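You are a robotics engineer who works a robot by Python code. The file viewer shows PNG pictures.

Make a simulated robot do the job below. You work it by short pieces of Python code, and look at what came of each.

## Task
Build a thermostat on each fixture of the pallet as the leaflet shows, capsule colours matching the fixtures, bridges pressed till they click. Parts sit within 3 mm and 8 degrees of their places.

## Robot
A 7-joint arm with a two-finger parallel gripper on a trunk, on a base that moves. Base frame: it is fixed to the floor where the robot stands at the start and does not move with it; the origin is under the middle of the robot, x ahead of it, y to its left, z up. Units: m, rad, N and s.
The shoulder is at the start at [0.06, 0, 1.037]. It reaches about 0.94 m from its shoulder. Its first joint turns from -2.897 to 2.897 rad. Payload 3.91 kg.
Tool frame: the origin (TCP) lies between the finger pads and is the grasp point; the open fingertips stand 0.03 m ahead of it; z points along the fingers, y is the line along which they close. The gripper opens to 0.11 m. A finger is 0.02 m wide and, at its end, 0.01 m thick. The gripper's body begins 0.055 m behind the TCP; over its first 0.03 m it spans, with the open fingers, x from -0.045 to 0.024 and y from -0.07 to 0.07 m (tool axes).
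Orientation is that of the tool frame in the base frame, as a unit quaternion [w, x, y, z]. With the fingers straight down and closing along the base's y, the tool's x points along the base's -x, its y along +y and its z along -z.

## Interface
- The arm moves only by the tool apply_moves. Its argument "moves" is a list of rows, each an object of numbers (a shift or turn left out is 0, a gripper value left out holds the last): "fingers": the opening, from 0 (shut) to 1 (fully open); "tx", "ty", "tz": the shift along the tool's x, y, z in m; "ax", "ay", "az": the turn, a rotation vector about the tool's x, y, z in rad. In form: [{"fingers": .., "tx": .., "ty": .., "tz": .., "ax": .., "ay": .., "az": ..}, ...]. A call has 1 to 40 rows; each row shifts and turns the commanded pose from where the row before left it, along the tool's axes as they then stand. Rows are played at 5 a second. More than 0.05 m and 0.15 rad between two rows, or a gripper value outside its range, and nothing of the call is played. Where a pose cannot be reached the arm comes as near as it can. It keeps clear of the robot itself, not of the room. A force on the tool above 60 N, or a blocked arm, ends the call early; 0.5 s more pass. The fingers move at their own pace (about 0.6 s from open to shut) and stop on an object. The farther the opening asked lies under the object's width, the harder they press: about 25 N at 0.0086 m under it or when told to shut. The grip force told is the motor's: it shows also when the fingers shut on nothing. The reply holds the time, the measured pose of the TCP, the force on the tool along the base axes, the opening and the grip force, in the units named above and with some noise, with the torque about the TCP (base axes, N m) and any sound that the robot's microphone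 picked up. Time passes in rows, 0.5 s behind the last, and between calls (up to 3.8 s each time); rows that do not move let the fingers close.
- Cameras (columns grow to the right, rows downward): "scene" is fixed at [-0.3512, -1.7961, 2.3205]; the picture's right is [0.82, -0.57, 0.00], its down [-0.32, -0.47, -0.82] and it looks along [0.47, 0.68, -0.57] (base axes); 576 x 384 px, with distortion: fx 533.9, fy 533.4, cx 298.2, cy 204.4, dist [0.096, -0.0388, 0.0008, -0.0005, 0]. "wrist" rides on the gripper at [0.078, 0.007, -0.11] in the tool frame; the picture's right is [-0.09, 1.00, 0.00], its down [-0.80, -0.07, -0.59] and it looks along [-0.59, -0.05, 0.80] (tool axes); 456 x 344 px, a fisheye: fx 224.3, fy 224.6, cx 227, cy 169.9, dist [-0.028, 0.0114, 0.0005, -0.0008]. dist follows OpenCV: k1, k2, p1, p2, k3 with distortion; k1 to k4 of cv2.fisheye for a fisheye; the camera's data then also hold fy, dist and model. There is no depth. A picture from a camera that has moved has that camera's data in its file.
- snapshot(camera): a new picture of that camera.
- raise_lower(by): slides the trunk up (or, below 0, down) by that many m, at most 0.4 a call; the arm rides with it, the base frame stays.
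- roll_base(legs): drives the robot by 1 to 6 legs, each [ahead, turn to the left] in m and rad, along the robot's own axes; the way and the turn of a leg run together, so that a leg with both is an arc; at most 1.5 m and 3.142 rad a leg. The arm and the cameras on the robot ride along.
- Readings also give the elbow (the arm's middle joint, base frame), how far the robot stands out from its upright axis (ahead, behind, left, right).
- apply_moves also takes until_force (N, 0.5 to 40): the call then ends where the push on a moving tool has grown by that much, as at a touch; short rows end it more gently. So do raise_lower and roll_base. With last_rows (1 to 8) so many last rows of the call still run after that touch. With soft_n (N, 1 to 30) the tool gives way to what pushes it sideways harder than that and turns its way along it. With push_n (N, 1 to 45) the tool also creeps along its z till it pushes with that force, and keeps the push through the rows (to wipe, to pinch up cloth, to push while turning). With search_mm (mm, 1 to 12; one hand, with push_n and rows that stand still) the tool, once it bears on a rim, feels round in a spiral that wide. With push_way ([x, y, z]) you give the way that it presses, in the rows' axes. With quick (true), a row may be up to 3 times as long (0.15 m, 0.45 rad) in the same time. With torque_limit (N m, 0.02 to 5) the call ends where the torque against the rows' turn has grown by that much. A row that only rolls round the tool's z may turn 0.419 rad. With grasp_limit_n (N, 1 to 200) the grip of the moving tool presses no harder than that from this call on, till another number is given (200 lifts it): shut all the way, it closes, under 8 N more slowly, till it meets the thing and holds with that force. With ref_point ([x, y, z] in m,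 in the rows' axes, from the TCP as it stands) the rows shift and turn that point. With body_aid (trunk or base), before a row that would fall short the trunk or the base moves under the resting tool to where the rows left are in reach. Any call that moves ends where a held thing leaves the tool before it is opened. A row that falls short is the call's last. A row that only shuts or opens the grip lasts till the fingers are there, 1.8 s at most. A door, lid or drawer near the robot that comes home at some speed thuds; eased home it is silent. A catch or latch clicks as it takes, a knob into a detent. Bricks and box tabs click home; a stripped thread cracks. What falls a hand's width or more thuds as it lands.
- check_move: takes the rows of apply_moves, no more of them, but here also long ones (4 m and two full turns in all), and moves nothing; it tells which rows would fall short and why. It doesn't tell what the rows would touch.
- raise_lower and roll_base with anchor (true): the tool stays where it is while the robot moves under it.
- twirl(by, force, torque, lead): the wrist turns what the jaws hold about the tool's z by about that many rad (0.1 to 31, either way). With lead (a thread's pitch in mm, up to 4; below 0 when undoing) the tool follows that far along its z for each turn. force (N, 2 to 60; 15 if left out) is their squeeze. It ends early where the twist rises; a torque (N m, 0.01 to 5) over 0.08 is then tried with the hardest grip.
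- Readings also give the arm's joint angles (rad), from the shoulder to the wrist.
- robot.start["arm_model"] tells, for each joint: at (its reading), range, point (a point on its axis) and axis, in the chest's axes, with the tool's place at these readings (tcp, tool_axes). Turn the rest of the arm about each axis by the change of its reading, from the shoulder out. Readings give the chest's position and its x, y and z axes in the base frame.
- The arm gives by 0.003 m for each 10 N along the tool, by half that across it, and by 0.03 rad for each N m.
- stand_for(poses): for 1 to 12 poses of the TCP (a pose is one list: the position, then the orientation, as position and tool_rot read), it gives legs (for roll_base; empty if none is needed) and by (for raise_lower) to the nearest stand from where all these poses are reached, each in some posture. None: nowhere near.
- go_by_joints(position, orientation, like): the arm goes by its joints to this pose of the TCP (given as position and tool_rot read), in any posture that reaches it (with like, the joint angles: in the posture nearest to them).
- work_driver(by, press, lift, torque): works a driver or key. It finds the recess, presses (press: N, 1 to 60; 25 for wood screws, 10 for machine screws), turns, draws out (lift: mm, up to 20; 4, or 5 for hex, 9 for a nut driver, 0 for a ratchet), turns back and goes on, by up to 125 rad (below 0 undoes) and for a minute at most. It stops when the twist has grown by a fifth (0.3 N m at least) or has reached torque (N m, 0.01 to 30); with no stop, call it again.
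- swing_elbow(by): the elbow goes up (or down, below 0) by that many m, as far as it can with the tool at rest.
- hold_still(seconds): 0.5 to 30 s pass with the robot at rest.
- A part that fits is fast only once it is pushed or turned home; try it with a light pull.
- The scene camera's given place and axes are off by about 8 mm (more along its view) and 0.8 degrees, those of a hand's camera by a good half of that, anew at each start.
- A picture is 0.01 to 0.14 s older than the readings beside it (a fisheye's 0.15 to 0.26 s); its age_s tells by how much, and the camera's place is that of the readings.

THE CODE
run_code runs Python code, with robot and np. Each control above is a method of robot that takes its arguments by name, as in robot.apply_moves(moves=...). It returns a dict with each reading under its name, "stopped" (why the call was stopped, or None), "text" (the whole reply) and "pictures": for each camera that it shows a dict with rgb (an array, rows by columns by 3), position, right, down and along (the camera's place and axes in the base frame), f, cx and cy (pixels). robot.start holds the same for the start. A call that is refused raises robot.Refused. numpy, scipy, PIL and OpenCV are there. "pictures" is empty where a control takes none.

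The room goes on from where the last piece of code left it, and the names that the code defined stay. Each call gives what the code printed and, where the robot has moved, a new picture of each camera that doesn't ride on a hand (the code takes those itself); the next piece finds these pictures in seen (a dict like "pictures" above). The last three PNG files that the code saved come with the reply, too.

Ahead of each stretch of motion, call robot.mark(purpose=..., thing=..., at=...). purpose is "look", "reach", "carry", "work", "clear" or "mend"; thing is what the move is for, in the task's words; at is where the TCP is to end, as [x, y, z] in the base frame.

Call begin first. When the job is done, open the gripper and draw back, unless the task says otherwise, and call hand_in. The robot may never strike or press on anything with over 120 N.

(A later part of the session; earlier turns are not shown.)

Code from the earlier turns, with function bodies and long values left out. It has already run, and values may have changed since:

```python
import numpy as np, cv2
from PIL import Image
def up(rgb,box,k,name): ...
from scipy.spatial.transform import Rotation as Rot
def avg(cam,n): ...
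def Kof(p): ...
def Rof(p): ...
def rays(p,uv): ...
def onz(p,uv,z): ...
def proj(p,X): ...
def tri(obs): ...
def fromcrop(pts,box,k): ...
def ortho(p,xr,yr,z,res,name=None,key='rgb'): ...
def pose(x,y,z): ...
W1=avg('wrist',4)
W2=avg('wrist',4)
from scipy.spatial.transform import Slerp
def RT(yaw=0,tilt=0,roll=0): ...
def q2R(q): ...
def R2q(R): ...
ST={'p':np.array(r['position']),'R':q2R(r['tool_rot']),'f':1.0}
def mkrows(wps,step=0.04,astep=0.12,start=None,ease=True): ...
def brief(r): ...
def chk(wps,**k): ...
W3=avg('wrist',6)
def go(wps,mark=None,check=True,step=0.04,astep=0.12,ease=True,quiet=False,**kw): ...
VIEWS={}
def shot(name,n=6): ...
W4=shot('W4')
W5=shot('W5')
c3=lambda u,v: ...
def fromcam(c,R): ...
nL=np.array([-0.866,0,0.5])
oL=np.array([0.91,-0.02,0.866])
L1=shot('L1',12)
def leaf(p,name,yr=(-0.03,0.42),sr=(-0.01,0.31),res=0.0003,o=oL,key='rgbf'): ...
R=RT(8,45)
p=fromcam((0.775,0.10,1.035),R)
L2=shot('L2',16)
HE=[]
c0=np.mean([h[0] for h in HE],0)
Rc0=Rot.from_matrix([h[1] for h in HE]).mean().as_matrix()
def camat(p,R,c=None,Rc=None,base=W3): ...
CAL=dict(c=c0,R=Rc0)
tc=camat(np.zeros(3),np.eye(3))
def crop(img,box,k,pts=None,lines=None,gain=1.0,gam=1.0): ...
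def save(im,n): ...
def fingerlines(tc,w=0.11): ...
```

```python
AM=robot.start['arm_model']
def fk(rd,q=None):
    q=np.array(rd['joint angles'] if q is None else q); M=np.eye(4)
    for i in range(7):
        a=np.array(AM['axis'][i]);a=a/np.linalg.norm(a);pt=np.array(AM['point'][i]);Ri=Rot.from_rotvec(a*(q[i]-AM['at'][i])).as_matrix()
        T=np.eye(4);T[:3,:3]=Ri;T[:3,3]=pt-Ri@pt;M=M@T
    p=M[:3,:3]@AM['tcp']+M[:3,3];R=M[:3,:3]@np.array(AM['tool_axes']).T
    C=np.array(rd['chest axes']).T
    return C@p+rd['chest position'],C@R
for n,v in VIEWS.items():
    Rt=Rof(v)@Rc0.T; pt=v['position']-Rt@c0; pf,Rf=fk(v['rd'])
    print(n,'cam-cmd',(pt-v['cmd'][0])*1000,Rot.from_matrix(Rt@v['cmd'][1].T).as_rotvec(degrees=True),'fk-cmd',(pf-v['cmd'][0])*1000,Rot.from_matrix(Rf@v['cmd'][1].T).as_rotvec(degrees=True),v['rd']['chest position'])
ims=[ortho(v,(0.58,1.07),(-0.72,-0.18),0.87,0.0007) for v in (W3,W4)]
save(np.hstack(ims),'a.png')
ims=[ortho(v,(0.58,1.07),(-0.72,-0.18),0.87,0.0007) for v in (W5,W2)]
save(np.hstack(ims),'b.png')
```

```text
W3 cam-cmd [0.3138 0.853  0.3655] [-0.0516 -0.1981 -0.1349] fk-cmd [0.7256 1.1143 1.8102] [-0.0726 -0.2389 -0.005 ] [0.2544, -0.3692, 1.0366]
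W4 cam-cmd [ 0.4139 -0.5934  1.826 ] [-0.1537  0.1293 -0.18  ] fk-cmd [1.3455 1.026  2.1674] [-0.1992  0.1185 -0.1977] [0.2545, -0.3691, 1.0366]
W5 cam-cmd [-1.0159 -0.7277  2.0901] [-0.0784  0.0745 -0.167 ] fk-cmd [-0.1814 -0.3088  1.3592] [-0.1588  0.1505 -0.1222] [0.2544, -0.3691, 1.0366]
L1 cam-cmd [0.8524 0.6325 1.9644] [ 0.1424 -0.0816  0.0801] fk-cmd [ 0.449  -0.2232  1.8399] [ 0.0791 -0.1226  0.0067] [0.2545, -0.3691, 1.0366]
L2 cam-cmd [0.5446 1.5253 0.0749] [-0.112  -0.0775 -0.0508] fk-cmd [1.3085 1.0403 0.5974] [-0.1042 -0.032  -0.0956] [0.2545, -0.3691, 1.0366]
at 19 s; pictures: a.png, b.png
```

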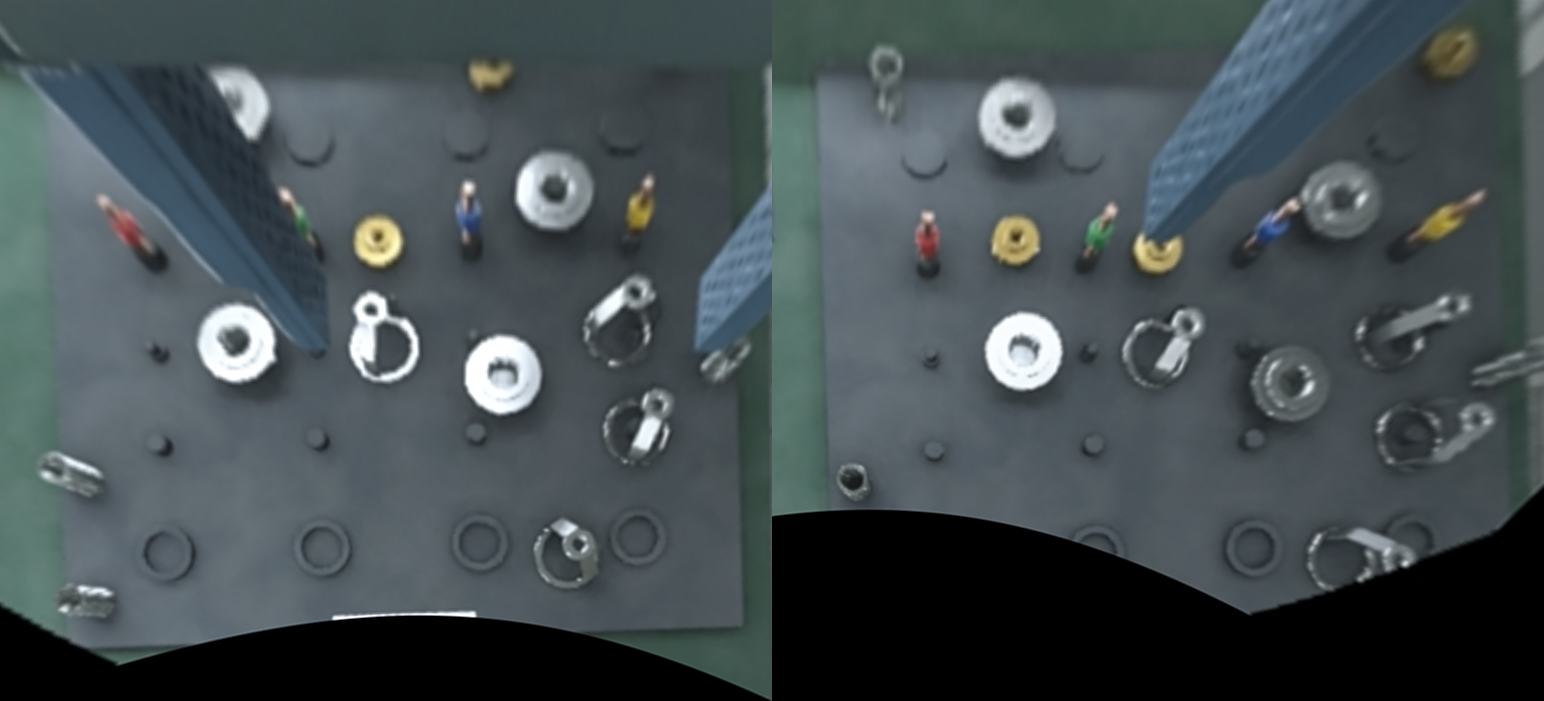

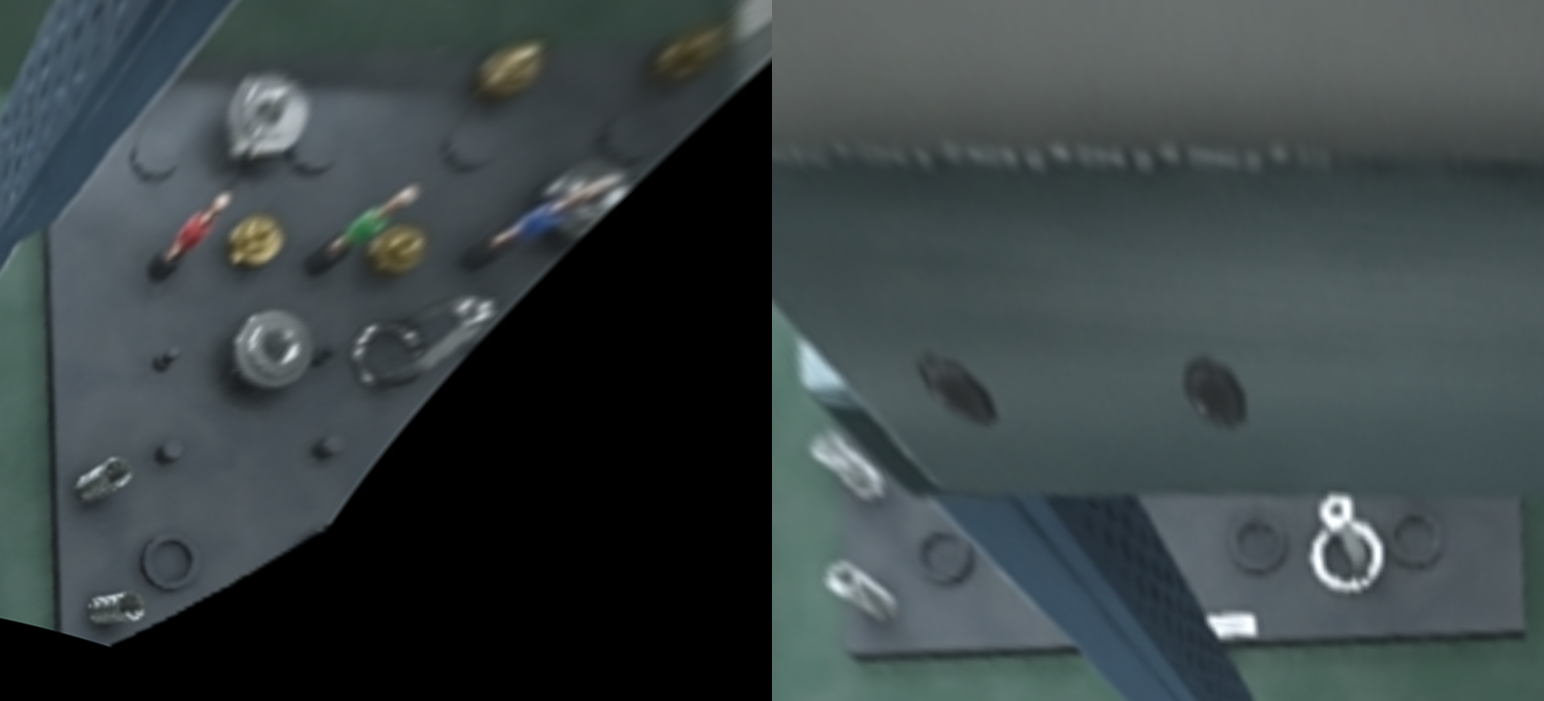

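```python
from scipy.optimize import least_squares
def bestpose(v):
    rd=v['rd']; Rt=Rof(v)@Rc0.T; pt=v['position']-Rt@c0; pf,Rf=fk(rd)
    p=(pt+pf+np.array(rd['position']))/3
    R=Rot.from_matrix([Rt,Rf,q2R(rd['tool_rot'])]).mean().as_matrix()
    return p,R
for n,v in VIEWS.items(): v['pose']=bestpose(v)
Rt=Rof(W2)@Rc0.T; W2['pose']=(W2['position']-Rt@c0,Rt); VIEWS['W2']=W2
def cam(v):
    d=camat(*v.get('pose2',v['pose'])); d['rgb']=v['rgb']; d['rgbf']=v['rgbf']; return d
MASK=np.full((344,456),255,np.uint8)
cv2.fillPoly(MASK,[np.array([(0,344),(40,344),(40,290),(62,240),(72,205),(88,198),(113,155),(124,150),(138,130),(152,130),(158,157),(140,201),(322,188),(300,147),(302,118),(320,118),(334,137),(345,139),(374,183),(392,195),(396,230),(424,290),(424,344)],np.int32)],0)
yy,xx=np.mgrid[:344,:456]; MASK[np.hypot(xx-227,yy-170)>232]=0; MASK[:2]=0;MASK[:,:2]=0;MASK[:,-2:]=0
def patch(c,X,e1,e2,h,res,mask=MASK):
    n=int(round(h/res)); a=np.arange(-n,n+1)*res; A,Bb=np.meshgrid(a,a)
    uv=proj(c,X+A.reshape(-1,1)*e1+Bb.reshape(-1,1)*e2).astype(np.float32)
    u,v=uv[:,0].reshape(A.shape),uv[:,1].reshape(A.shape)
    return cv2.remap(c['rgbf'].mean(2),u,v,cv2.INTER_CUBIC),cv2.remap(mask,u,v,cv2.INTER_NEAREST)
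def match(ca,cb,X,e1,e2,h,srch,res,blur=0.001):
    A,ma=patch(ca,X,e1,e2,h,res);Bb,mb=patch(cb,X,e1,e2,h+srch,res)
    if ma.min()==0: return None
    A=cv2.GaussianBlur(A,(0,0),blur/res);Bb=cv2.GaussianBlur(Bb,(0,0),blur/res)
    C=cv2.matchTemplate(Bb,A,cv2.TM_CCOEFF_NORMED); j,i=np.unravel_index(C.argmax(),C.shape)
    if min(i,j)==0 or max(i,j)>=C.shape[0]-1: return None
    if mb[j:j+A.shape[0],i:i+A.shape[1]].min()==0: return None
    dx=0.5*(C[j,i-1]-C[j,i+1])/(C[j,i-1]-2*C[j,i]+C[j,i+1]);dy=0.5*(C[j-1,i]-C[j+1,i])/(C[j-1,i]-2*C[j,i]+C[j+1,i])
    m=(C.shape[0]-1)/2
    return X+(i+dx-m)*res*e1+(j+dy-m)*res*e2,C[j,i]
TR=[] # tracks: dict(X, obs{name:uv}, sig)
eY=np.array([0,1.,0]);eX=np.array([1.,0,0]);eS=np.array([0.5,0,0.866])
def addtrack(ref,others,X,e1,e2,h,srch,res,thr,sig,tag,blur=0.001):
    X=np.array(X,float);ca=cam(VIEWS[ref]);obs={ref:proj(ca,X)[0]}
    for o in others:
        cb=cam(VIEWS[o]);m=match(ca,cb,X,e1,e2,h,srch,res,blur)
        if m and m[1]>thr: obs[o]=proj(cb,m[0])[0]
    if len(obs)>1: TR.append(dict(X=X,obs=obs,sig=sig,tag=tag))
    return obs
for ref,others in(('L2',['L1','W5','W4','W3','W2']),('L1',['W4','W2'])):
    ca=cam(VIEWS[ref]); ctr=oL+0.21*eY+0.15*eS
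    A,m=patch(ca,ctr,eY,eS,0.21,0.001)
    m=cv2.erode(m,np.ones((25,25),np.uint8)); m[:75]=0; m[345:]=0; m[:,:15]=0; m[:,-15:]=0
    if ref=='L1': m[:240]=0
    for u,v in cv2.goodFeaturesToTrack(A,70,0.03,16,mask=m,blockSize=9)[:,0]:
        addtrack(ref,others,ctr+(u-210)*0.001*eY+(v-210)*0.001*eS,eY,eS,0.011,0.009,0.0004,0.88,0.3,'leaf',0.0013)
o2=lambda u,v:(1.07-v*0.0007,-0.18-u*0.0007)
for (u,v),h,z in [((167,552),.024,.871),((322,547),.024,.871),((480,542),.024,.871),((638,536),.024,.871),((160,444),.012,.873),((317,438),.012,.873),((475,432),.012,.873),((310,145),.02,.871),((466,138),.02,.871),((621,132),.02,.871),((379,241),.02,.873)]:
    print(list(addtrack('W3',['W4','W5','W2'],(*o2(u,v),z),eX,eY,h,0.01,0.0004,0.75,0.5,'tray')))
print(len(TR),{n:sum(n in t['obs'] for t in TR) for n in VIEWS})
save(np.hstack([ortho(cam(v),(0.56,0.86),(-0.17,0.17),0.871,0.0007) for v in (W4,W5,W2)]),'a.png')
```

```text
['W3']
['W3']
['W3']
['W3']
['W3']
['W3']
['W3']
['W3', 'W4']
['W3']
['W3']
['W3']
73 {'W3': 4, 'W4': 47, 'W5': 4, 'L1': 51, 'L2': 55, 'W2': 30}
at 19 s; pictures: a.png
```

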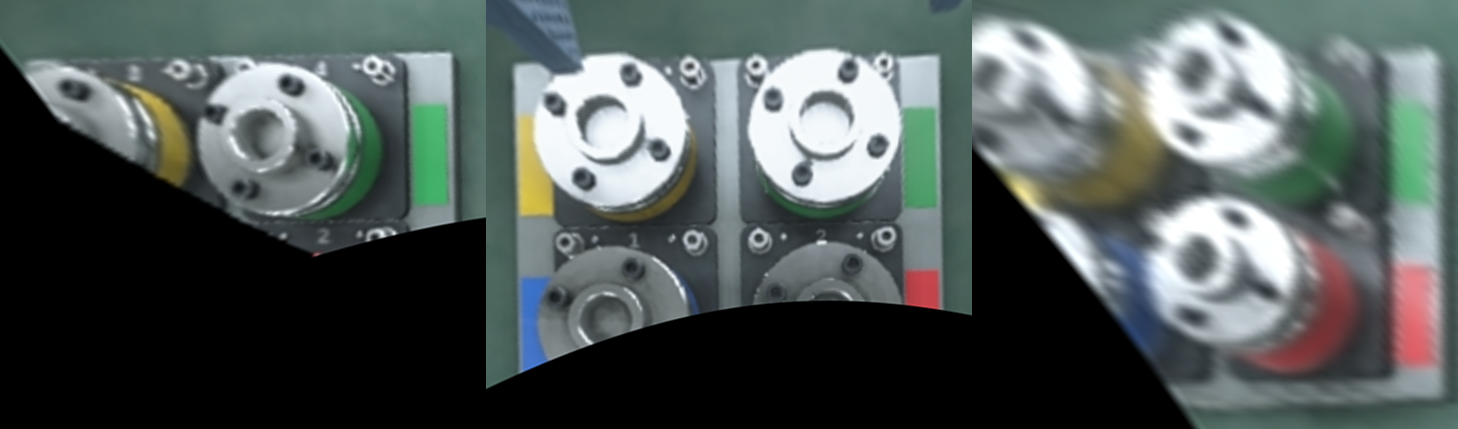

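```python
pts=[((167,552),.024,.871),((322,547),.024,.871),((480,542),.024,.871),((638,536),.024,.871),((160,444),.012,.873),((317,438),.012,.873),((475,432),.012,.873),((310,145),.02,.871),((466,138),.02,.871),((621,132),.02,.871),((379,241),.02,.873)]
rowsI=[]
for n in('W3','W4','W5','W2'):
    rr=[]
    for (u,v),h,z in pts:
        A,m=patch(cam(VIEWS[n]),np.array([*o2(u,v),z]),-eY,-eX,0.03,0.0005); rr.append(np.clip((A-30)*2.2,0,255)*(0.5+0.5*(m>0)))
    rowsI.append(np.hstack(rr))
save(np.vstack(rowsI).astype(np.uint8),'a.png')
print(o2(167,552)); print(match(cam(W3),cam(W5),np.array([*o2(167,552),.871]),eX,eY,.024,.012,.0004))
```

```text
(0.6836, -0.2969)
None
at 19 s; pictures: a.png
```

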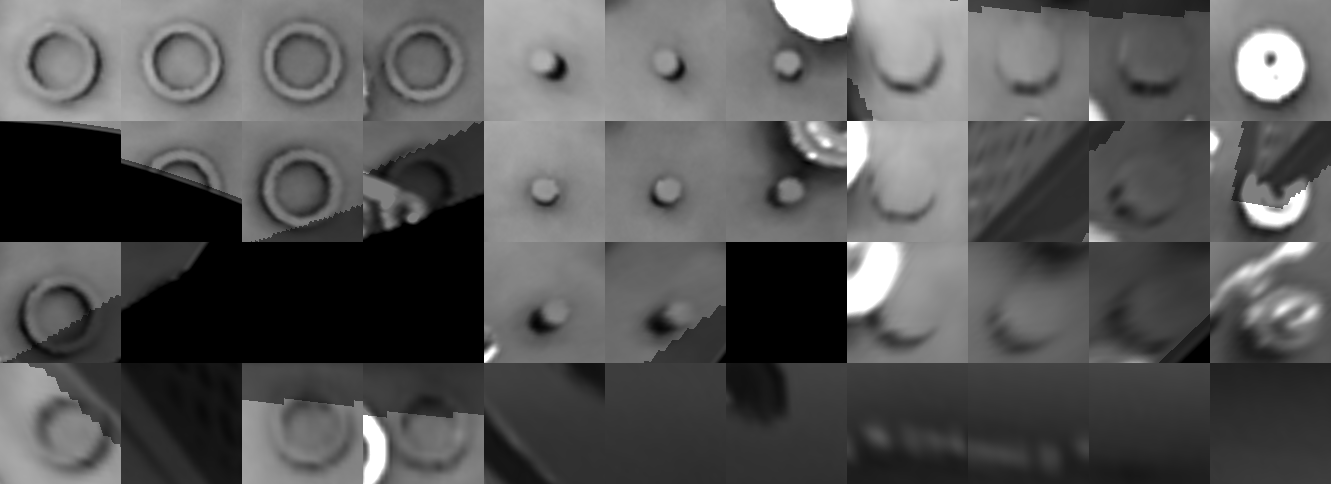

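```python
TR=[t for t in TR if t['tag']=='leaf']
man={0:{'W3':(60,61),'W5':(62,72),'W2':(71,68)},2:{'W3':(61,60),'W4':(61,67),'W2':(69,64)},3:{'W3':(60,60),'W2':(70,63)},4:{'W3':(58,61),'W4':(61,69),'W5':(72,72)},5:{'W3':(60,62),'W4':(63,68),'W5':(72,70)},6:{'W3':(61,62),'W4':(64,68)}}
for i,d in man.items():
    (u,v),h,z=pts[i];X=np.array([*o2(u,v),z])
    TR.append(dict(X=X,obs={n:proj(cam(VIEWS[n]),X-(a-60)*.0005*eY-(b-60)*.0005*eX)[0] for n,(a,b) in d.items()},sig=0.4,tag='tray%d'%i))
MASK[np.hypot(xx-227,yy-170)<=245]=np.where((yy<190)&((xx<60)|(xx>395)|(yy<100)),255,MASK)[np.hypot(xx-227,yy-170)<=245]
o3=lambda u,v:(0.86-v*.0007,0.17-u*.0007)
for uv in[(449,108),(450,207),(452,270)]:
    print(list(addtrack('W5',['W4','W3','W2'],(*o3(*uv),0.871),eX,eY,0.009,0.01,0.0003,0.85,0.4,'pal')))
FC=[((0.01,-1),fromcrop([(505,150)],(85,115),8)[0]),((-0.01,-1),fromcrop([(556,325)],(85,115),8)[0]),((0.01,1),fromcrop([(843-720,132)],(290,105),8)[0]),((-0.01,1),fromcrop([(824-720,320)],(290,105),8)[0])]
def BA(names=None,usefing=True,verbose=True):
    names=names or list(VIEWS); nv=len(names); T=[t for t in TR if sum(n in names for n in t['obs'])>1]
    idx={n:[i for i,t in enumerate(T) if n in t['obs']] for n in names}
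    uv={n:np.array([T[i]['obs'][n] for i in idx[n]]).reshape(-1,2) for n in names}; sg={n:np.array([T[i]['sig'] for i in idx[n]]) for n in names}
    def unpack(x):
        c=c0+x[:3]*1e-3;Rc=Rot.from_rotvec(np.radians(x[3:6])).as_matrix()@Rc0
        poses={}
        for k,n in enumerate(names):
            d=x[9+6*k:15+6*k];p,R=VIEWS[n]['pose'];poses[n]=(p+d[:3]*1e-3,Rot.from_rotvec(np.radians(d[3:])).as_matrix()@R)
        X=np.array([t['X'] for t in T])+x[9+6*nv:].reshape(-1,3)*1e-3
        return c,Rc,poses,X
    def res(x,parts=False):
        c,Rc,poses,X=unpack(x);o=[x[:3]/4,x[3:6]/0.5,x[6:9]/np.array([1.5,0.4,0.7])];rep={}
        for k,n in enumerate(names):
            d=x[9+6*k:15+6*k];o+= [d[:3]/(0.4 if n!='W2' else 0.7),d[3:]/0.05]
            if idx[n]:
                e=(proj(camat(*poses[n],c,Rc),X[idx[n]])-uv[n]);rep[n]=e;e=(e/sg[n][:,None]).ravel()
                o.append(np.sign(e)*np.sqrt(2*4*(np.sqrt(1+e*e/4)-1)))
        tc=camat(np.zeros(3),np.eye(3),c,Rc)
        e=proj(tc,[(np.sign(a)*(0.01+x[7]*1e-3),s*(0.05515+x[8]*1e-3),0.03+x[6]*1e-3) for (a,s),_ in FC])-np.array([q for _,q in FC]);rep['fing']=e
        if usefing:o.append(e.ravel()/0.3)
        o.append(x[9+6*nv:]/100)
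        return rep if parts else np.concatenate(o)
    s=least_squares(res,np.zeros(9+6*nv+3*len(T)),method='lm')
    c,Rc,poses,X=unpack(s.x);cov=np.linalg.inv(s.jac.T@s.jac)
    if verbose:
        print('he',s.x[:9].round(2),'sd',np.sqrt(np.diag(cov))[:9].round(2))
        rep=res(s.x,True)
        for k,n in enumerate(names): print(n,s.x[9+6*k:15+6*k].round(2),len(idx[n]),np.median(np.linalg.norm(rep[n],axis=1)).round(2) if n in rep else None)
        print(rep['fing'].round(2).tolist())
    return c,Rc,poses,X,T
o=BA(usefing=False); o=BA()
for t,X in zip(o[4],o[3]):
    if t['tag']!='leaf': print(t['tag'],X)
```

```text
['W5', 'W4', 'W3', 'W2']
['W5', 'W4', 'W3', 'W2']
['W5', 'W2']
he [-6.14  2.25 -2.7  -0.12 -0.11 -0.51  0.    0.   -0.  ] sd [1.48 2.85 1.44 0.08 0.17 0.07 1.5  0.4  0.7 ]
W3 [-0.45 -0.08 -0.09 -0.02  0.03  0.02] 11 0.18
W4 [ 0.21 -0.44  0.03 -0.   -0.03 -0.01] 52 0.1
W5 [ 0.31 -0.07 -0.02  0.   -0.02 -0.01] 10 0.13
L1 [-0.94  0.33 -0.41  0.03  0.04  0.  ] 51 0.04
L2 [ 0.8   0.08  0.38  0.01 -0.02 -0.  ] 55 0.05
W2 [ 0.21  0.55  0.3  -0.   -0.    0.03] 36 0.17
[[-2.4, -6.63], [-2.35, -5.53], [-7.32, -6.11], [-6.84, -5.11]]
he [-3.75 -0.92 -0.68 -0.09  0.   -0.34 -2.38 -0.43  0.86] sd [0.59 0.25 1.2  0.07 0.14 0.05 1.19 0.14 0.48]
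W3 [-0.54 -0.2  -0.18 -0.03  0.04  0.01] 11 0.21
W4 [ 0.52 -0.64 -0.1  -0.02 -0.03 -0.04] 52 0.09
W5 [ 0.47  0.25  0.14  0.02 -0.03  0.02] 10 0.14
L1 [-1.17  0.13 -0.38  0.02  0.05  0.  ] 51 0.04
L2 [ 0.68  0.17  0.37 -0.   -0.02  0.  ] 55 0.05
W2 [ 0.11  0.87  0.44  0.02 -0.    0.04] 36 0.17
[[0.02, -0.31], [-0.01, -0.04], [-0.09, 0.15], [0.02, 0.11]]
tray0 [ 0.6838 -0.2978  0.8721]
tray2 [ 0.6927 -0.5174  0.8729]
tray3 [ 0.6991 -0.6283  0.8696]
tray4 [ 0.7579 -0.2939  0.8777]
tray5 [ 0.7632 -0.4034  0.8772]
tray6 [ 0.7679 -0.5133  0.8773]
pal [ 0.7907 -0.1439  0.8707]
pal [ 0.7206 -0.1451  0.8705]
pal [ 0.6766 -0.1473  0.8699]
at 19 s; pictures: none, as the robot has not moved
```

```python
def setcal(o):
    CAL['c'],CAL['R']=o[0],o[1]
    for n,ps in o[2].items(): VIEWS[n]['pose2']=ps
setcal(o)
def C(n): return cam(VIEWS[n])
def circ(X,r,n=72,a0=0,a1=360):
    a=np.radians(np.linspace(a0,a1,n)); return np.c_[X[0]+r*np.cos(a),X[1]+r*np.sin(a),np.full(n,X[2])]
def view(c,X,size=0.045,px=450,curves=(),gam=1.0,gain=1.0,sharp=0.0):
    """virtual pinhole looking at X, world-up upright (or +x up when looking straight down)"""
    X=np.array(X,float);o=c['position'];d=X-o;D=np.linalg.norm(d);d=d/D
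    upv=np.array([0,0,1.]) if d[2]>-0.97 else np.array([1.,0,0])
    rt=np.cross(d,upv);rt/=np.linalg.norm(rt);dn=np.cross(d,rt)
    a=(np.arange(px)-(px-1)/2)*2*size/px;A,Bb=np.meshgrid(a,a)
    uv=proj(c,X+A.reshape(-1,1)*rt+Bb.reshape(-1,1)*dn).astype(np.float32)
    src=c['rgbf']
    if sharp: src=src+sharp*(src-cv2.GaussianBlur(src,(0,0),1.0))
    im=cv2.remap(src,uv[:,0].reshape(A.shape),uv[:,1].reshape(A.shape),cv2.INTER_LANCZOS4)
    im=np.clip(255*(np.clip(im*gain,0,255)/255)**gam,0,255).astype(np.uint8).copy()
    def T(Q):
        v=np.array(Q).reshape(-1,3)-o;v=v/(v@d)[:,None]*D;return np.c_[v@rt,v@dn]/(2*size/px)+(px-1)/2
    cols=[(255,0,0),(0,255,0),(0,128,255),(255,0,255),(255,200,0),(0,255,255)]
    for i,cu in enumerate(curves):
        col=cols[i%6]
        if isinstance(cu,tuple): cu,col=cu
        cv2.polylines(im,[np.round(T(cu)*16).astype(np.int32)],False,col,1,cv2.LINE_AA,4)
    back=lambda u,v: proj(c,X+(u-(px-1)/2)*2*size/px*rt+(v-(px-1)/2)*2*size/px*dn)[0]
    view.back.append(back); view.back=view.back[-40:]
    return im
view.back=[]
def grid(ims,nc,name):
    while len(ims)%nc: ims=ims+[np.zeros_like(ims[0])]
    save(np.vstack([np.hstack(ims[i:i+nc]) for i in range(0,len(ims),nc)]),name)
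X1=(0.825,-0.351,0.882);X2=(0.805,-0.533,0.882)
grid([view(C(n),X,0.04,400,sharp=0.7) for X in(X1,X2) for n in('W3','W4','W5')],3,'a.png')
XG=(0.755,-0.06,0.915)
grid([view(C(n),XG,0.07,500,sharp=0.7) for n in('W4','W5','W2')],3,'b.png')
```

```text
at 19 s; pictures: a.png, b.png
```

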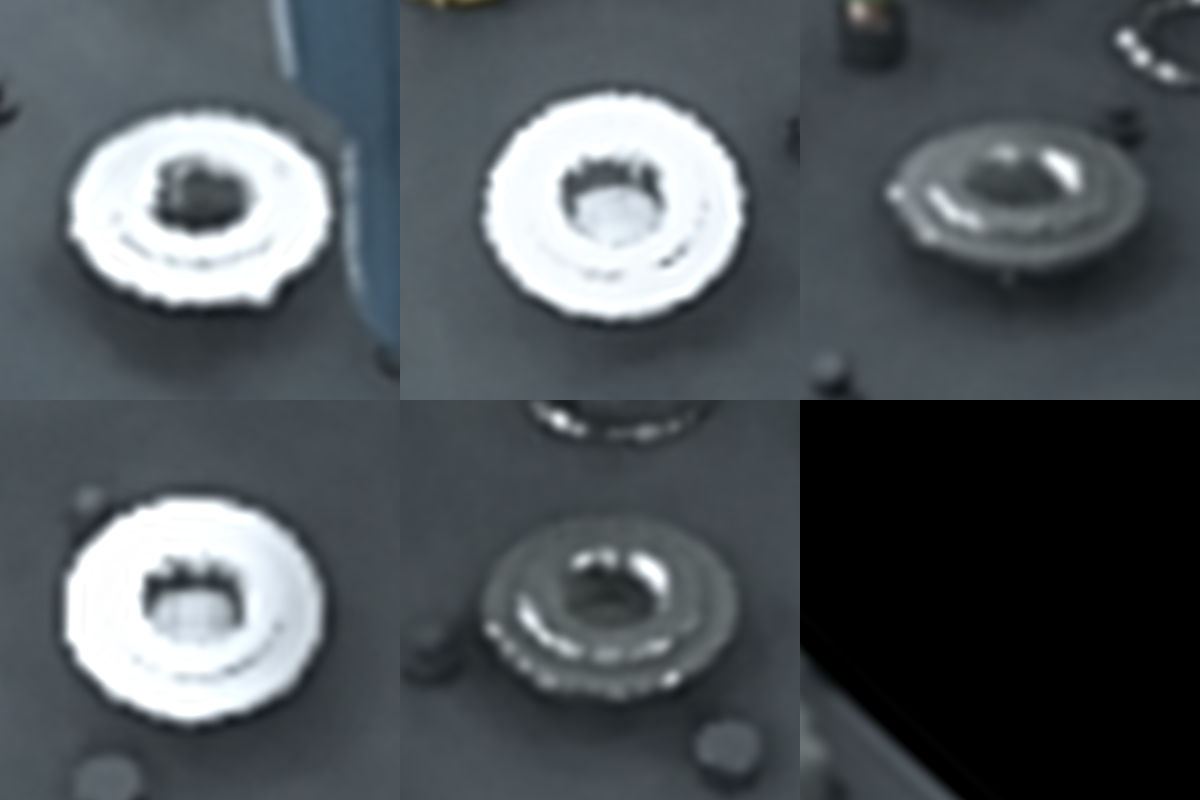

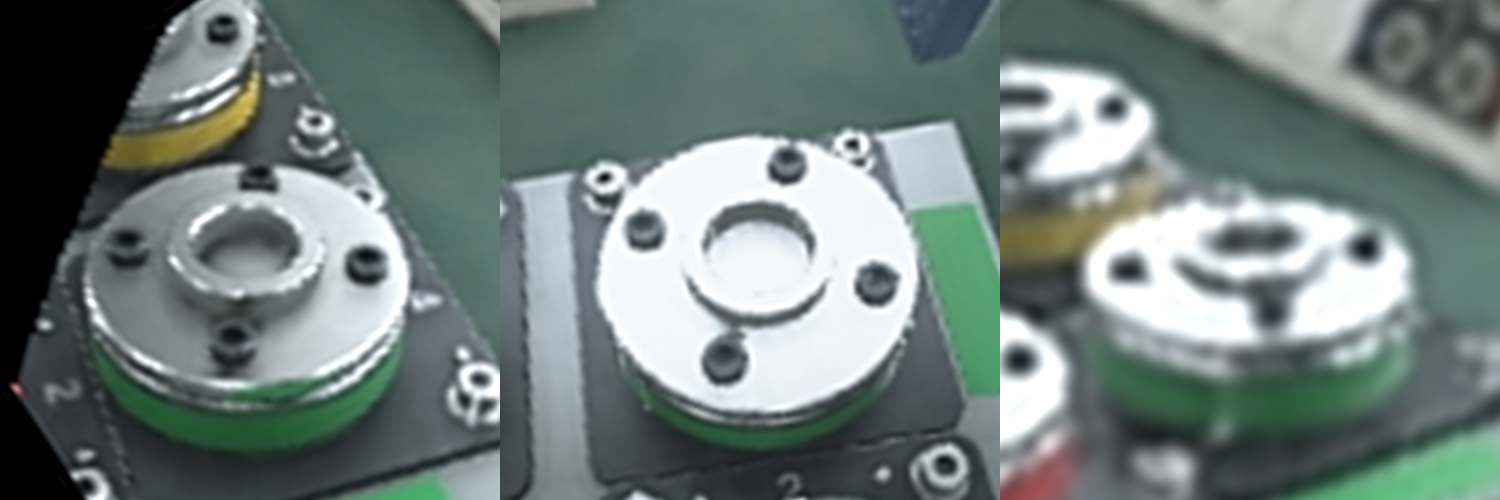

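```python
from scipy.ndimage import map_coordinates,gaussian_filter1d
def chan(c,ch):
    f=c['rgbf']
    if callable(ch): return ch(f)
    if ch=='y': return (f[...,0]+f[...,1])/2-f[...,2]
    return f.mean(2)
def edgepts(c,X,r,srch,pol=1,arc=None,ch='g',n=48,mask=None,minmag=4):
    """pol=+1 bright inside, -1 dark inside, 0 either. arc=list of (a0,a1) in degrees from the direction to the camera"""
    az=np.arctan2(c['position'][1]-X[1],c['position'][0]-X[0])
    a=np.linspace(-180,180,n,endpoint=False)
    if arc: a=a[np.any([((a-lo)%360)<=((hi-lo)) for lo,hi in arc],0)]
    a=np.radians(a)+az;U=np.c_[np.cos(a),np.sin(a),0*a];Tn=np.c_[-np.sin(a),np.cos(a),0*a]
    P=np.array(X)+r*U;q=proj(c,P);t=proj(c,P+1e-4*Tn)-q;t/=np.linalg.norm(t,axis=1)[:,None];nn=np.c_[t[:,1],-t[:,0]]
    nn*=np.sign(((proj(c,P+1e-4*U)-q)*nn).sum(1))[:,None]
    s=np.arange(-srch-1,srch+1.01,0.1);G=chan(c,ch);out=[];mask=MASK if mask is None else mask
    for qi,ni in zip(q,nn):
        pp=qi+s[:,None]*ni
        if pp.min()<1 or pp[:,0].max()>454 or pp[:,1].max()>342: continue
        if mask[np.round(pp[:,1]).astype(int),np.round(pp[:,0]).astype(int)].min()==0: continue
        x0,y0=np.maximum(pp.min(0).astype(int)-4,0);x1,y1=pp.max(0).astype(int)+6
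        g=gaussian_filter1d(map_coordinates(G[y0:y1,x0:x1],[pp[:,1]-y0,pp[:,0]-x0],order=3,mode='nearest'),3,order=1)*-10
        g=np.abs(g) if pol==0 else g*pol
        g=g[10:-10];k=g.argmax()
        if 0<k<len(g)-1 and g[k]>minmag: out.append(pp[k+10])
    return np.array(out).reshape(-1,2)
def fitc(cams,X,r,pol=1,arc=None,ch='g',fixz=False,fixr=False,srchs=(4,2,1.5),mask=None,minmag=4,verbose=False):
    x=np.array([*X,r],float);free=[0,1]+([] if fixz else [2])+([] if fixr else [3])
    for s in srchs:
        E=[(c,edgepts(c,x[:3],x[3],s,pol,arc,ch,mask=mask,minmag=minmag)) for c in cams];E=[(c,rays(c,e),e) for c,e in E if len(e)>3]
        if not E: return None,9,0
        def res(y):
            z=x.copy();z[free]=y;o=[]
            for c,d,e in E:
                Q=c['position']+d*((z[2]-c['position'][2])/d[:,2])[:,None];v=Q[:,:2]-z[:2];rr=np.linalg.norm(v,axis=1);u=v/rr[:,None]
                tn=np.c_[-u[:,1],u[:,0],0*rr];nv=np.cross(tn,d);nv/=np.linalg.norm(nv,axis=1)[:,None]
                o.append((rr-z[3])*np.abs((nv[:,:2]*u).sum(1))/np.linalg.norm(Q-c['position'],axis=1)*224)
            return np.concatenate(o)
        so=least_squares(res,x[free],loss='soft_l1',f_scale=0.25,x_scale=1e-3);x[free]=so.x
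    fitc.E=E
    return x,np.median(np.abs(so.fun)).round(2),len(so.fun)
f1=fitc([C('W3'),C('W4'),C('W5')],(0.825,-0.353,0.882),0.026);print(f1)
f2=fitc([C('W3'),C('W4')],(0.805,-0.533,0.882),0.026);print(f2)
f3=fitc([C('W4'),C('W5')],(0.975,-0.35,0.882),0.026);print(f3)
f4=fitc([C('W3'),C('W4')],(0.925,-0.565,0.882),0.026);print(f4)
print(fitc([C('W3'),C('W4')],(*f1[0][:2],0.886),0.0105,pol=-1,srchs=(2,1.5,1)))
g1=fitc([C('W4'),C('W5'),C('W2')],(0.755,-0.062,0.913),0.045,arc=[(70,290)]);print('top',g1)
g2=fitc([C('W4'),C('W5')],(*g1[0][:2],0.92),0.016,pol=-1,arc=[(90,270)],srchs=(2.5,2,1.5));print('bore',g2)
for nm,d in dict(s1=((258,177),(788-500,162)),s2=((126,245),(645-500,229)),s3=((235,343),(724-500,361)),s4=((367,263),(876-500,283))).items():
    print(nm,tri([(C('W4'),view.back[-3](*d[0])),(C('W5'),view.back[-2](*d[1]))]))
grid([view(C(n),f1[0][:3],0.04,400,curves=[circ(f1[0][:3],f1[0][3])]) for n in('W3','W4','W5')],3,'a.png')
grid([view(C(n),XG,0.07,500,sharp=0.7,curves=[circ(g1[0][:3],g1[0][3]),circ(g2[0][:3],g2[0][3]),circ(g2[0][:3],0.021)]) for n in('W4','W5','W2')],3,'b.png')
```

```text
(array([ 0.8223, -0.3531,  0.8842,  0.0255]), np.float64(0.11), 130)
(array([ 0.8024, -0.5316,  0.8841,  0.0255]), np.float64(0.11), 96)
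(array([ 0.9779, -0.3475,  0.8845,  0.0254]), np.float64(0.19), 94)
(array([ 0.9256, -0.5651,  0.884 ,  0.0256]), np.float64(0.11), 95)
(array([ 0.8217, -0.3525,  0.8862,  0.0104]), np.float64(0.34), 90)
top (array([ 0.7531, -0.062 ,  0.9115,  0.0452]), np.float64(0.17), 82)
bore (array([ 0.7533, -0.0622,  0.919 ,  0.0155]), np.float64(0.2), 50)
s1 (array([ 0.7551, -0.0702,  0.9504]), [array([0.3, 1.2]), array([-0.3, -1.4])])
s2 (array([ 0.7376, -0.0395,  0.9244]), [array([ 5.3, 14.5]), array([ -5.7, -17.5])])
s3 (array([ 0.7503, -0.0497,  0.8641]), [array([-0.5, -2.5]), array([0.4, 2.8])])
s4 (array([ 0.759 , -0.092 ,  0.9214]), [array([ -1.2, -16.2]), array([ 0.7, 17.9])])
at 19 s; pictures: a.png, b.png
```

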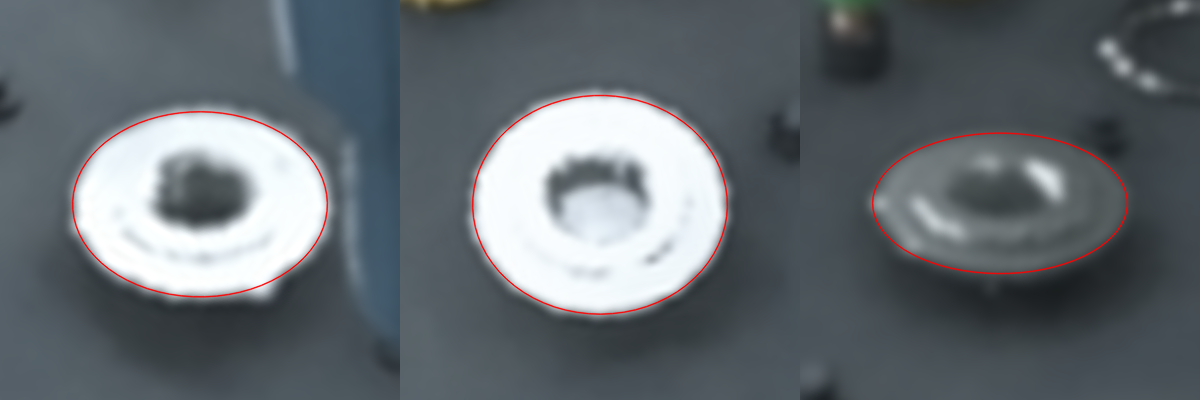

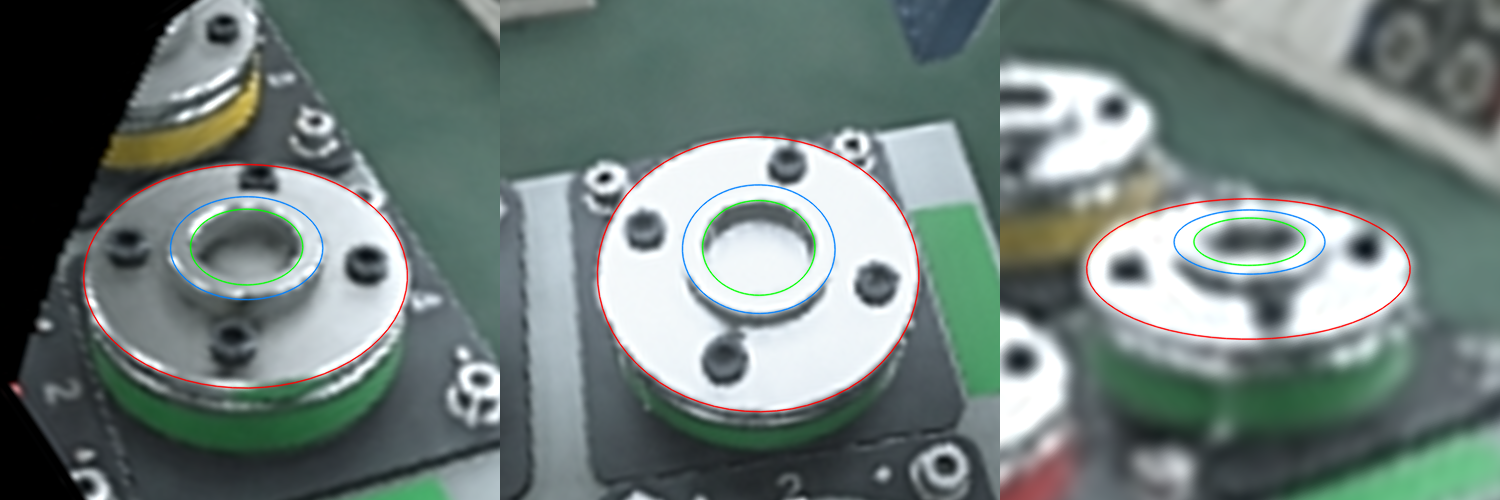

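```python
def shot(name,n=6):
    p=avg('wrist',n); p['cmd']=(ST['p'].copy(),ST['R'].copy()); p['rd']={k:v for k,v in ST['r'].items() if k!='pictures'}; p['pose']=bestpose(p); VIEWS[name]=p
    print(name,'pose-cmd mm',((p['pose'][0]-ST['p'])*1000).round(1),'deg',Rot.from_matrix(p['pose'][1]@ST['R'].T).as_rotvec(degrees=True).round(2))
    return cam(p)
def bez(P,n=12):
    P=[np.array(p,float) for p in P];out=[]
    for t in np.linspace(0,1,n+1)[1:]:
        Q=P
        while len(Q)>1: Q=[(1-t)*a+t*b for a,b in zip(Q[:-1],Q[1:])]
        out.append(Q[0])
    return out
def curve(ctrl,R=None,f=None,t0=0.0,t1=1.0,n=16):
    """bezier from the present pose through control points; turn and fingers change between t0 and t1"""
    R=ST['R'] if R is None else R;f=ST['f'] if f is None else f
    sl=Slerp([0,1],Rot.from_matrix([ST['R'],R]));out=[]
    for t,p in zip(np.linspace(0,1,n+1)[1:],bez([ST['p']]+list(ctrl),n)):
        s=float(np.clip((t-t0)/(t1-t0),0,1));out.append((p,sl(s).as_matrix(),ST['f']+(f-ST['f'])*s))
    return out
FL=[f1[0][:3],f2[0][:3],f3[0][:3],f4[0][:3]]
R22=RT(22,0)
go(curve([(0.80,0.05,1.05),(0.822,-0.33,1.05),(0.8223,-0.3531,0.955)],R22,0.62),('reach','flange for the blue fixture',(0.8223,-0.3531,0.907)))
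c=shot('F1a')
ff=fitc([c],FL[0],0.0255,fixz=True);print(ff, fitc([c,C('W3'),C('W4'),C('W5')],FL[0],0.0255))
save(crop(c['rgbf'],(0,0,456,220),3,lines=[proj(c,circ(FL[0],0.0255))]+fingerlines(camat(np.zeros(3),np.eye(3)),ST['r']['gripper_width'])),'a.png')
```

```text
t 22.7 p [0.8228, -0.3525, 0.9558] F [-0.5, -0.8, 0.2] w 0.0686 g 0.0 q [0.07, 0.497, 0.141, 1.761, -0.086, 0.887, -0.284] chz 1.0366 None ["joints allow a turn about the tool's z of: [4.189, -3.491]"]
F1a pose-cmd mm [0.9 0.1 1.1] deg [ 0.02 -0.11  0.21]
(array([ 0.8229, -0.3536,  0.8842,  0.0252]), np.float64(0.11), 48) (array([ 0.8228, -0.3534,  0.8838,  0.0254]), np.float64(0.2), 177)
at 23 s; pictures: scene, a.png
```

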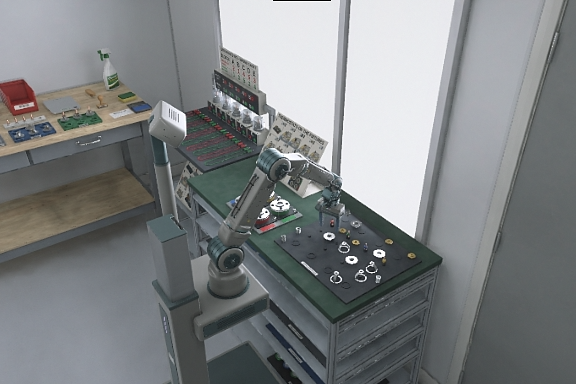

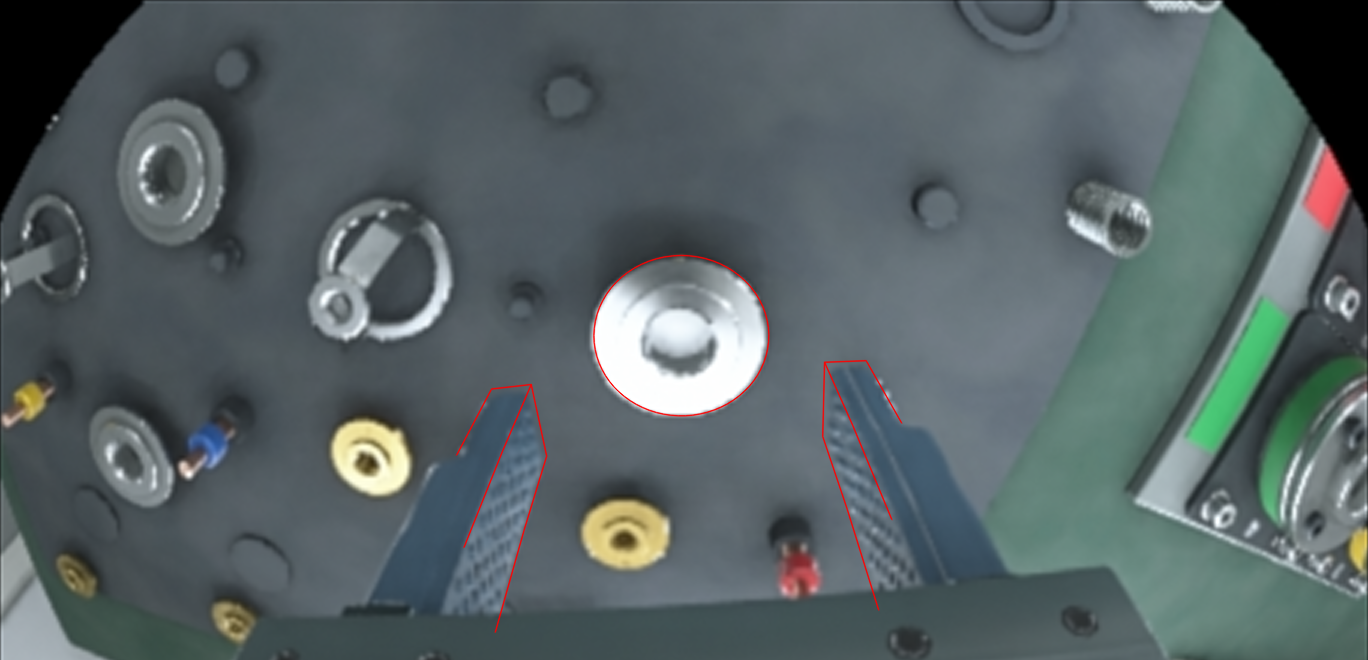

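```python
def fmask(w,held=None):
    tc=camat(np.zeros(3),np.eye(3));m=np.full((344,456),255,np.uint8)
    cv2.fillPoly(m,[np.array([(0,344),(40,344),(40,290),(62,240),(72,203),(140,201),(322,188),(374,183),(392,195),(396,230),(424,290),(424,344)],np.int32)],0)
    for s in(-1,1):
        for z0,z1,th,hw in((0.005,0.029,0.012,0.0105),(-0.056,0.008,0.02,0.012)):
            P=[(x,s*(w/2+y),z) for x in(-hw,hw) for y in(0,th) for z in np.linspace(z0,z1,4)]
            cv2.fillConvexPoly(m,cv2.convexHull(np.round(proj(tc,P)).astype(np.int32)),0)
    m=cv2.erode(m,np.ones((3,3),np.uint8));m[np.hypot(xx-227,yy-170)>243]=0
    return m
def cam(v):
    d=camat(*v.get('pose2',v['pose'])); d['rgb']=v['rgb']; d['rgbf']=v['rgbf']
    if 'mask' not in v: v['mask']=fmask(v['rd']['gripper_width'] if 'rd' in v else 0.11)
    d['mask']=v['mask']; return d
_edge=edgepts
def edgepts(c,X,r,srch,pol=1,arc=None,ch='g',n=48,mask=None,minmag=4): return _edge(c,X,r,srch,pol,arc,ch,n,c['mask'] if mask is None else mask,minmag)
b1=fitc([C('F1a'),C('W4'),C('W5')],(0.898,-0.351,0.876),0.016,ch='y');print('brass1',b1)
b2=fitc([C('F1a'),C('W3'),C('W5')],(0.895,-0.446,0.876),0.016,ch='y');print('brass2',b2)
ims=[view(C(n),(0.822,-0.449,0.892),0.04,440,sharp=0.7) for n in('F1a','W3','W4')]+[view(C(n),(0.731,-0.24,0.885),0.025,440,sharp=0.7) for n in('F1a','W3','W5')]
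grid(ims,3,'a.png')
ims=[view(C(n),b1[0][:3],0.025,440,sharp=0.7) for n in('F1a','W4')]+[view(C('F1a'),b2[0][:3],0.025,440,sharp=0.7)]+[view(C(n),(0.888,-0.507,0.895),0.035,440,sharp=0.7) for n in('F1a','W3','W4')]
grid(ims,3,'b.png')
ims=[view(C('F1a'),X,0.035,440,sharp=0.7) for X in(FL[0],FL[1],FL[3])]
grid(ims,3,'c.png')
```

```text
brass1 (array([ 0.9024, -0.3489,  0.8773,  0.0159]), np.float64(0.28), 144)
brass2 (array([ 0.897 , -0.446 ,  0.878 ,  0.0164]), np.float64(0.19), 128)
at 23 s; pictures: a.png, b.png, c.png
```

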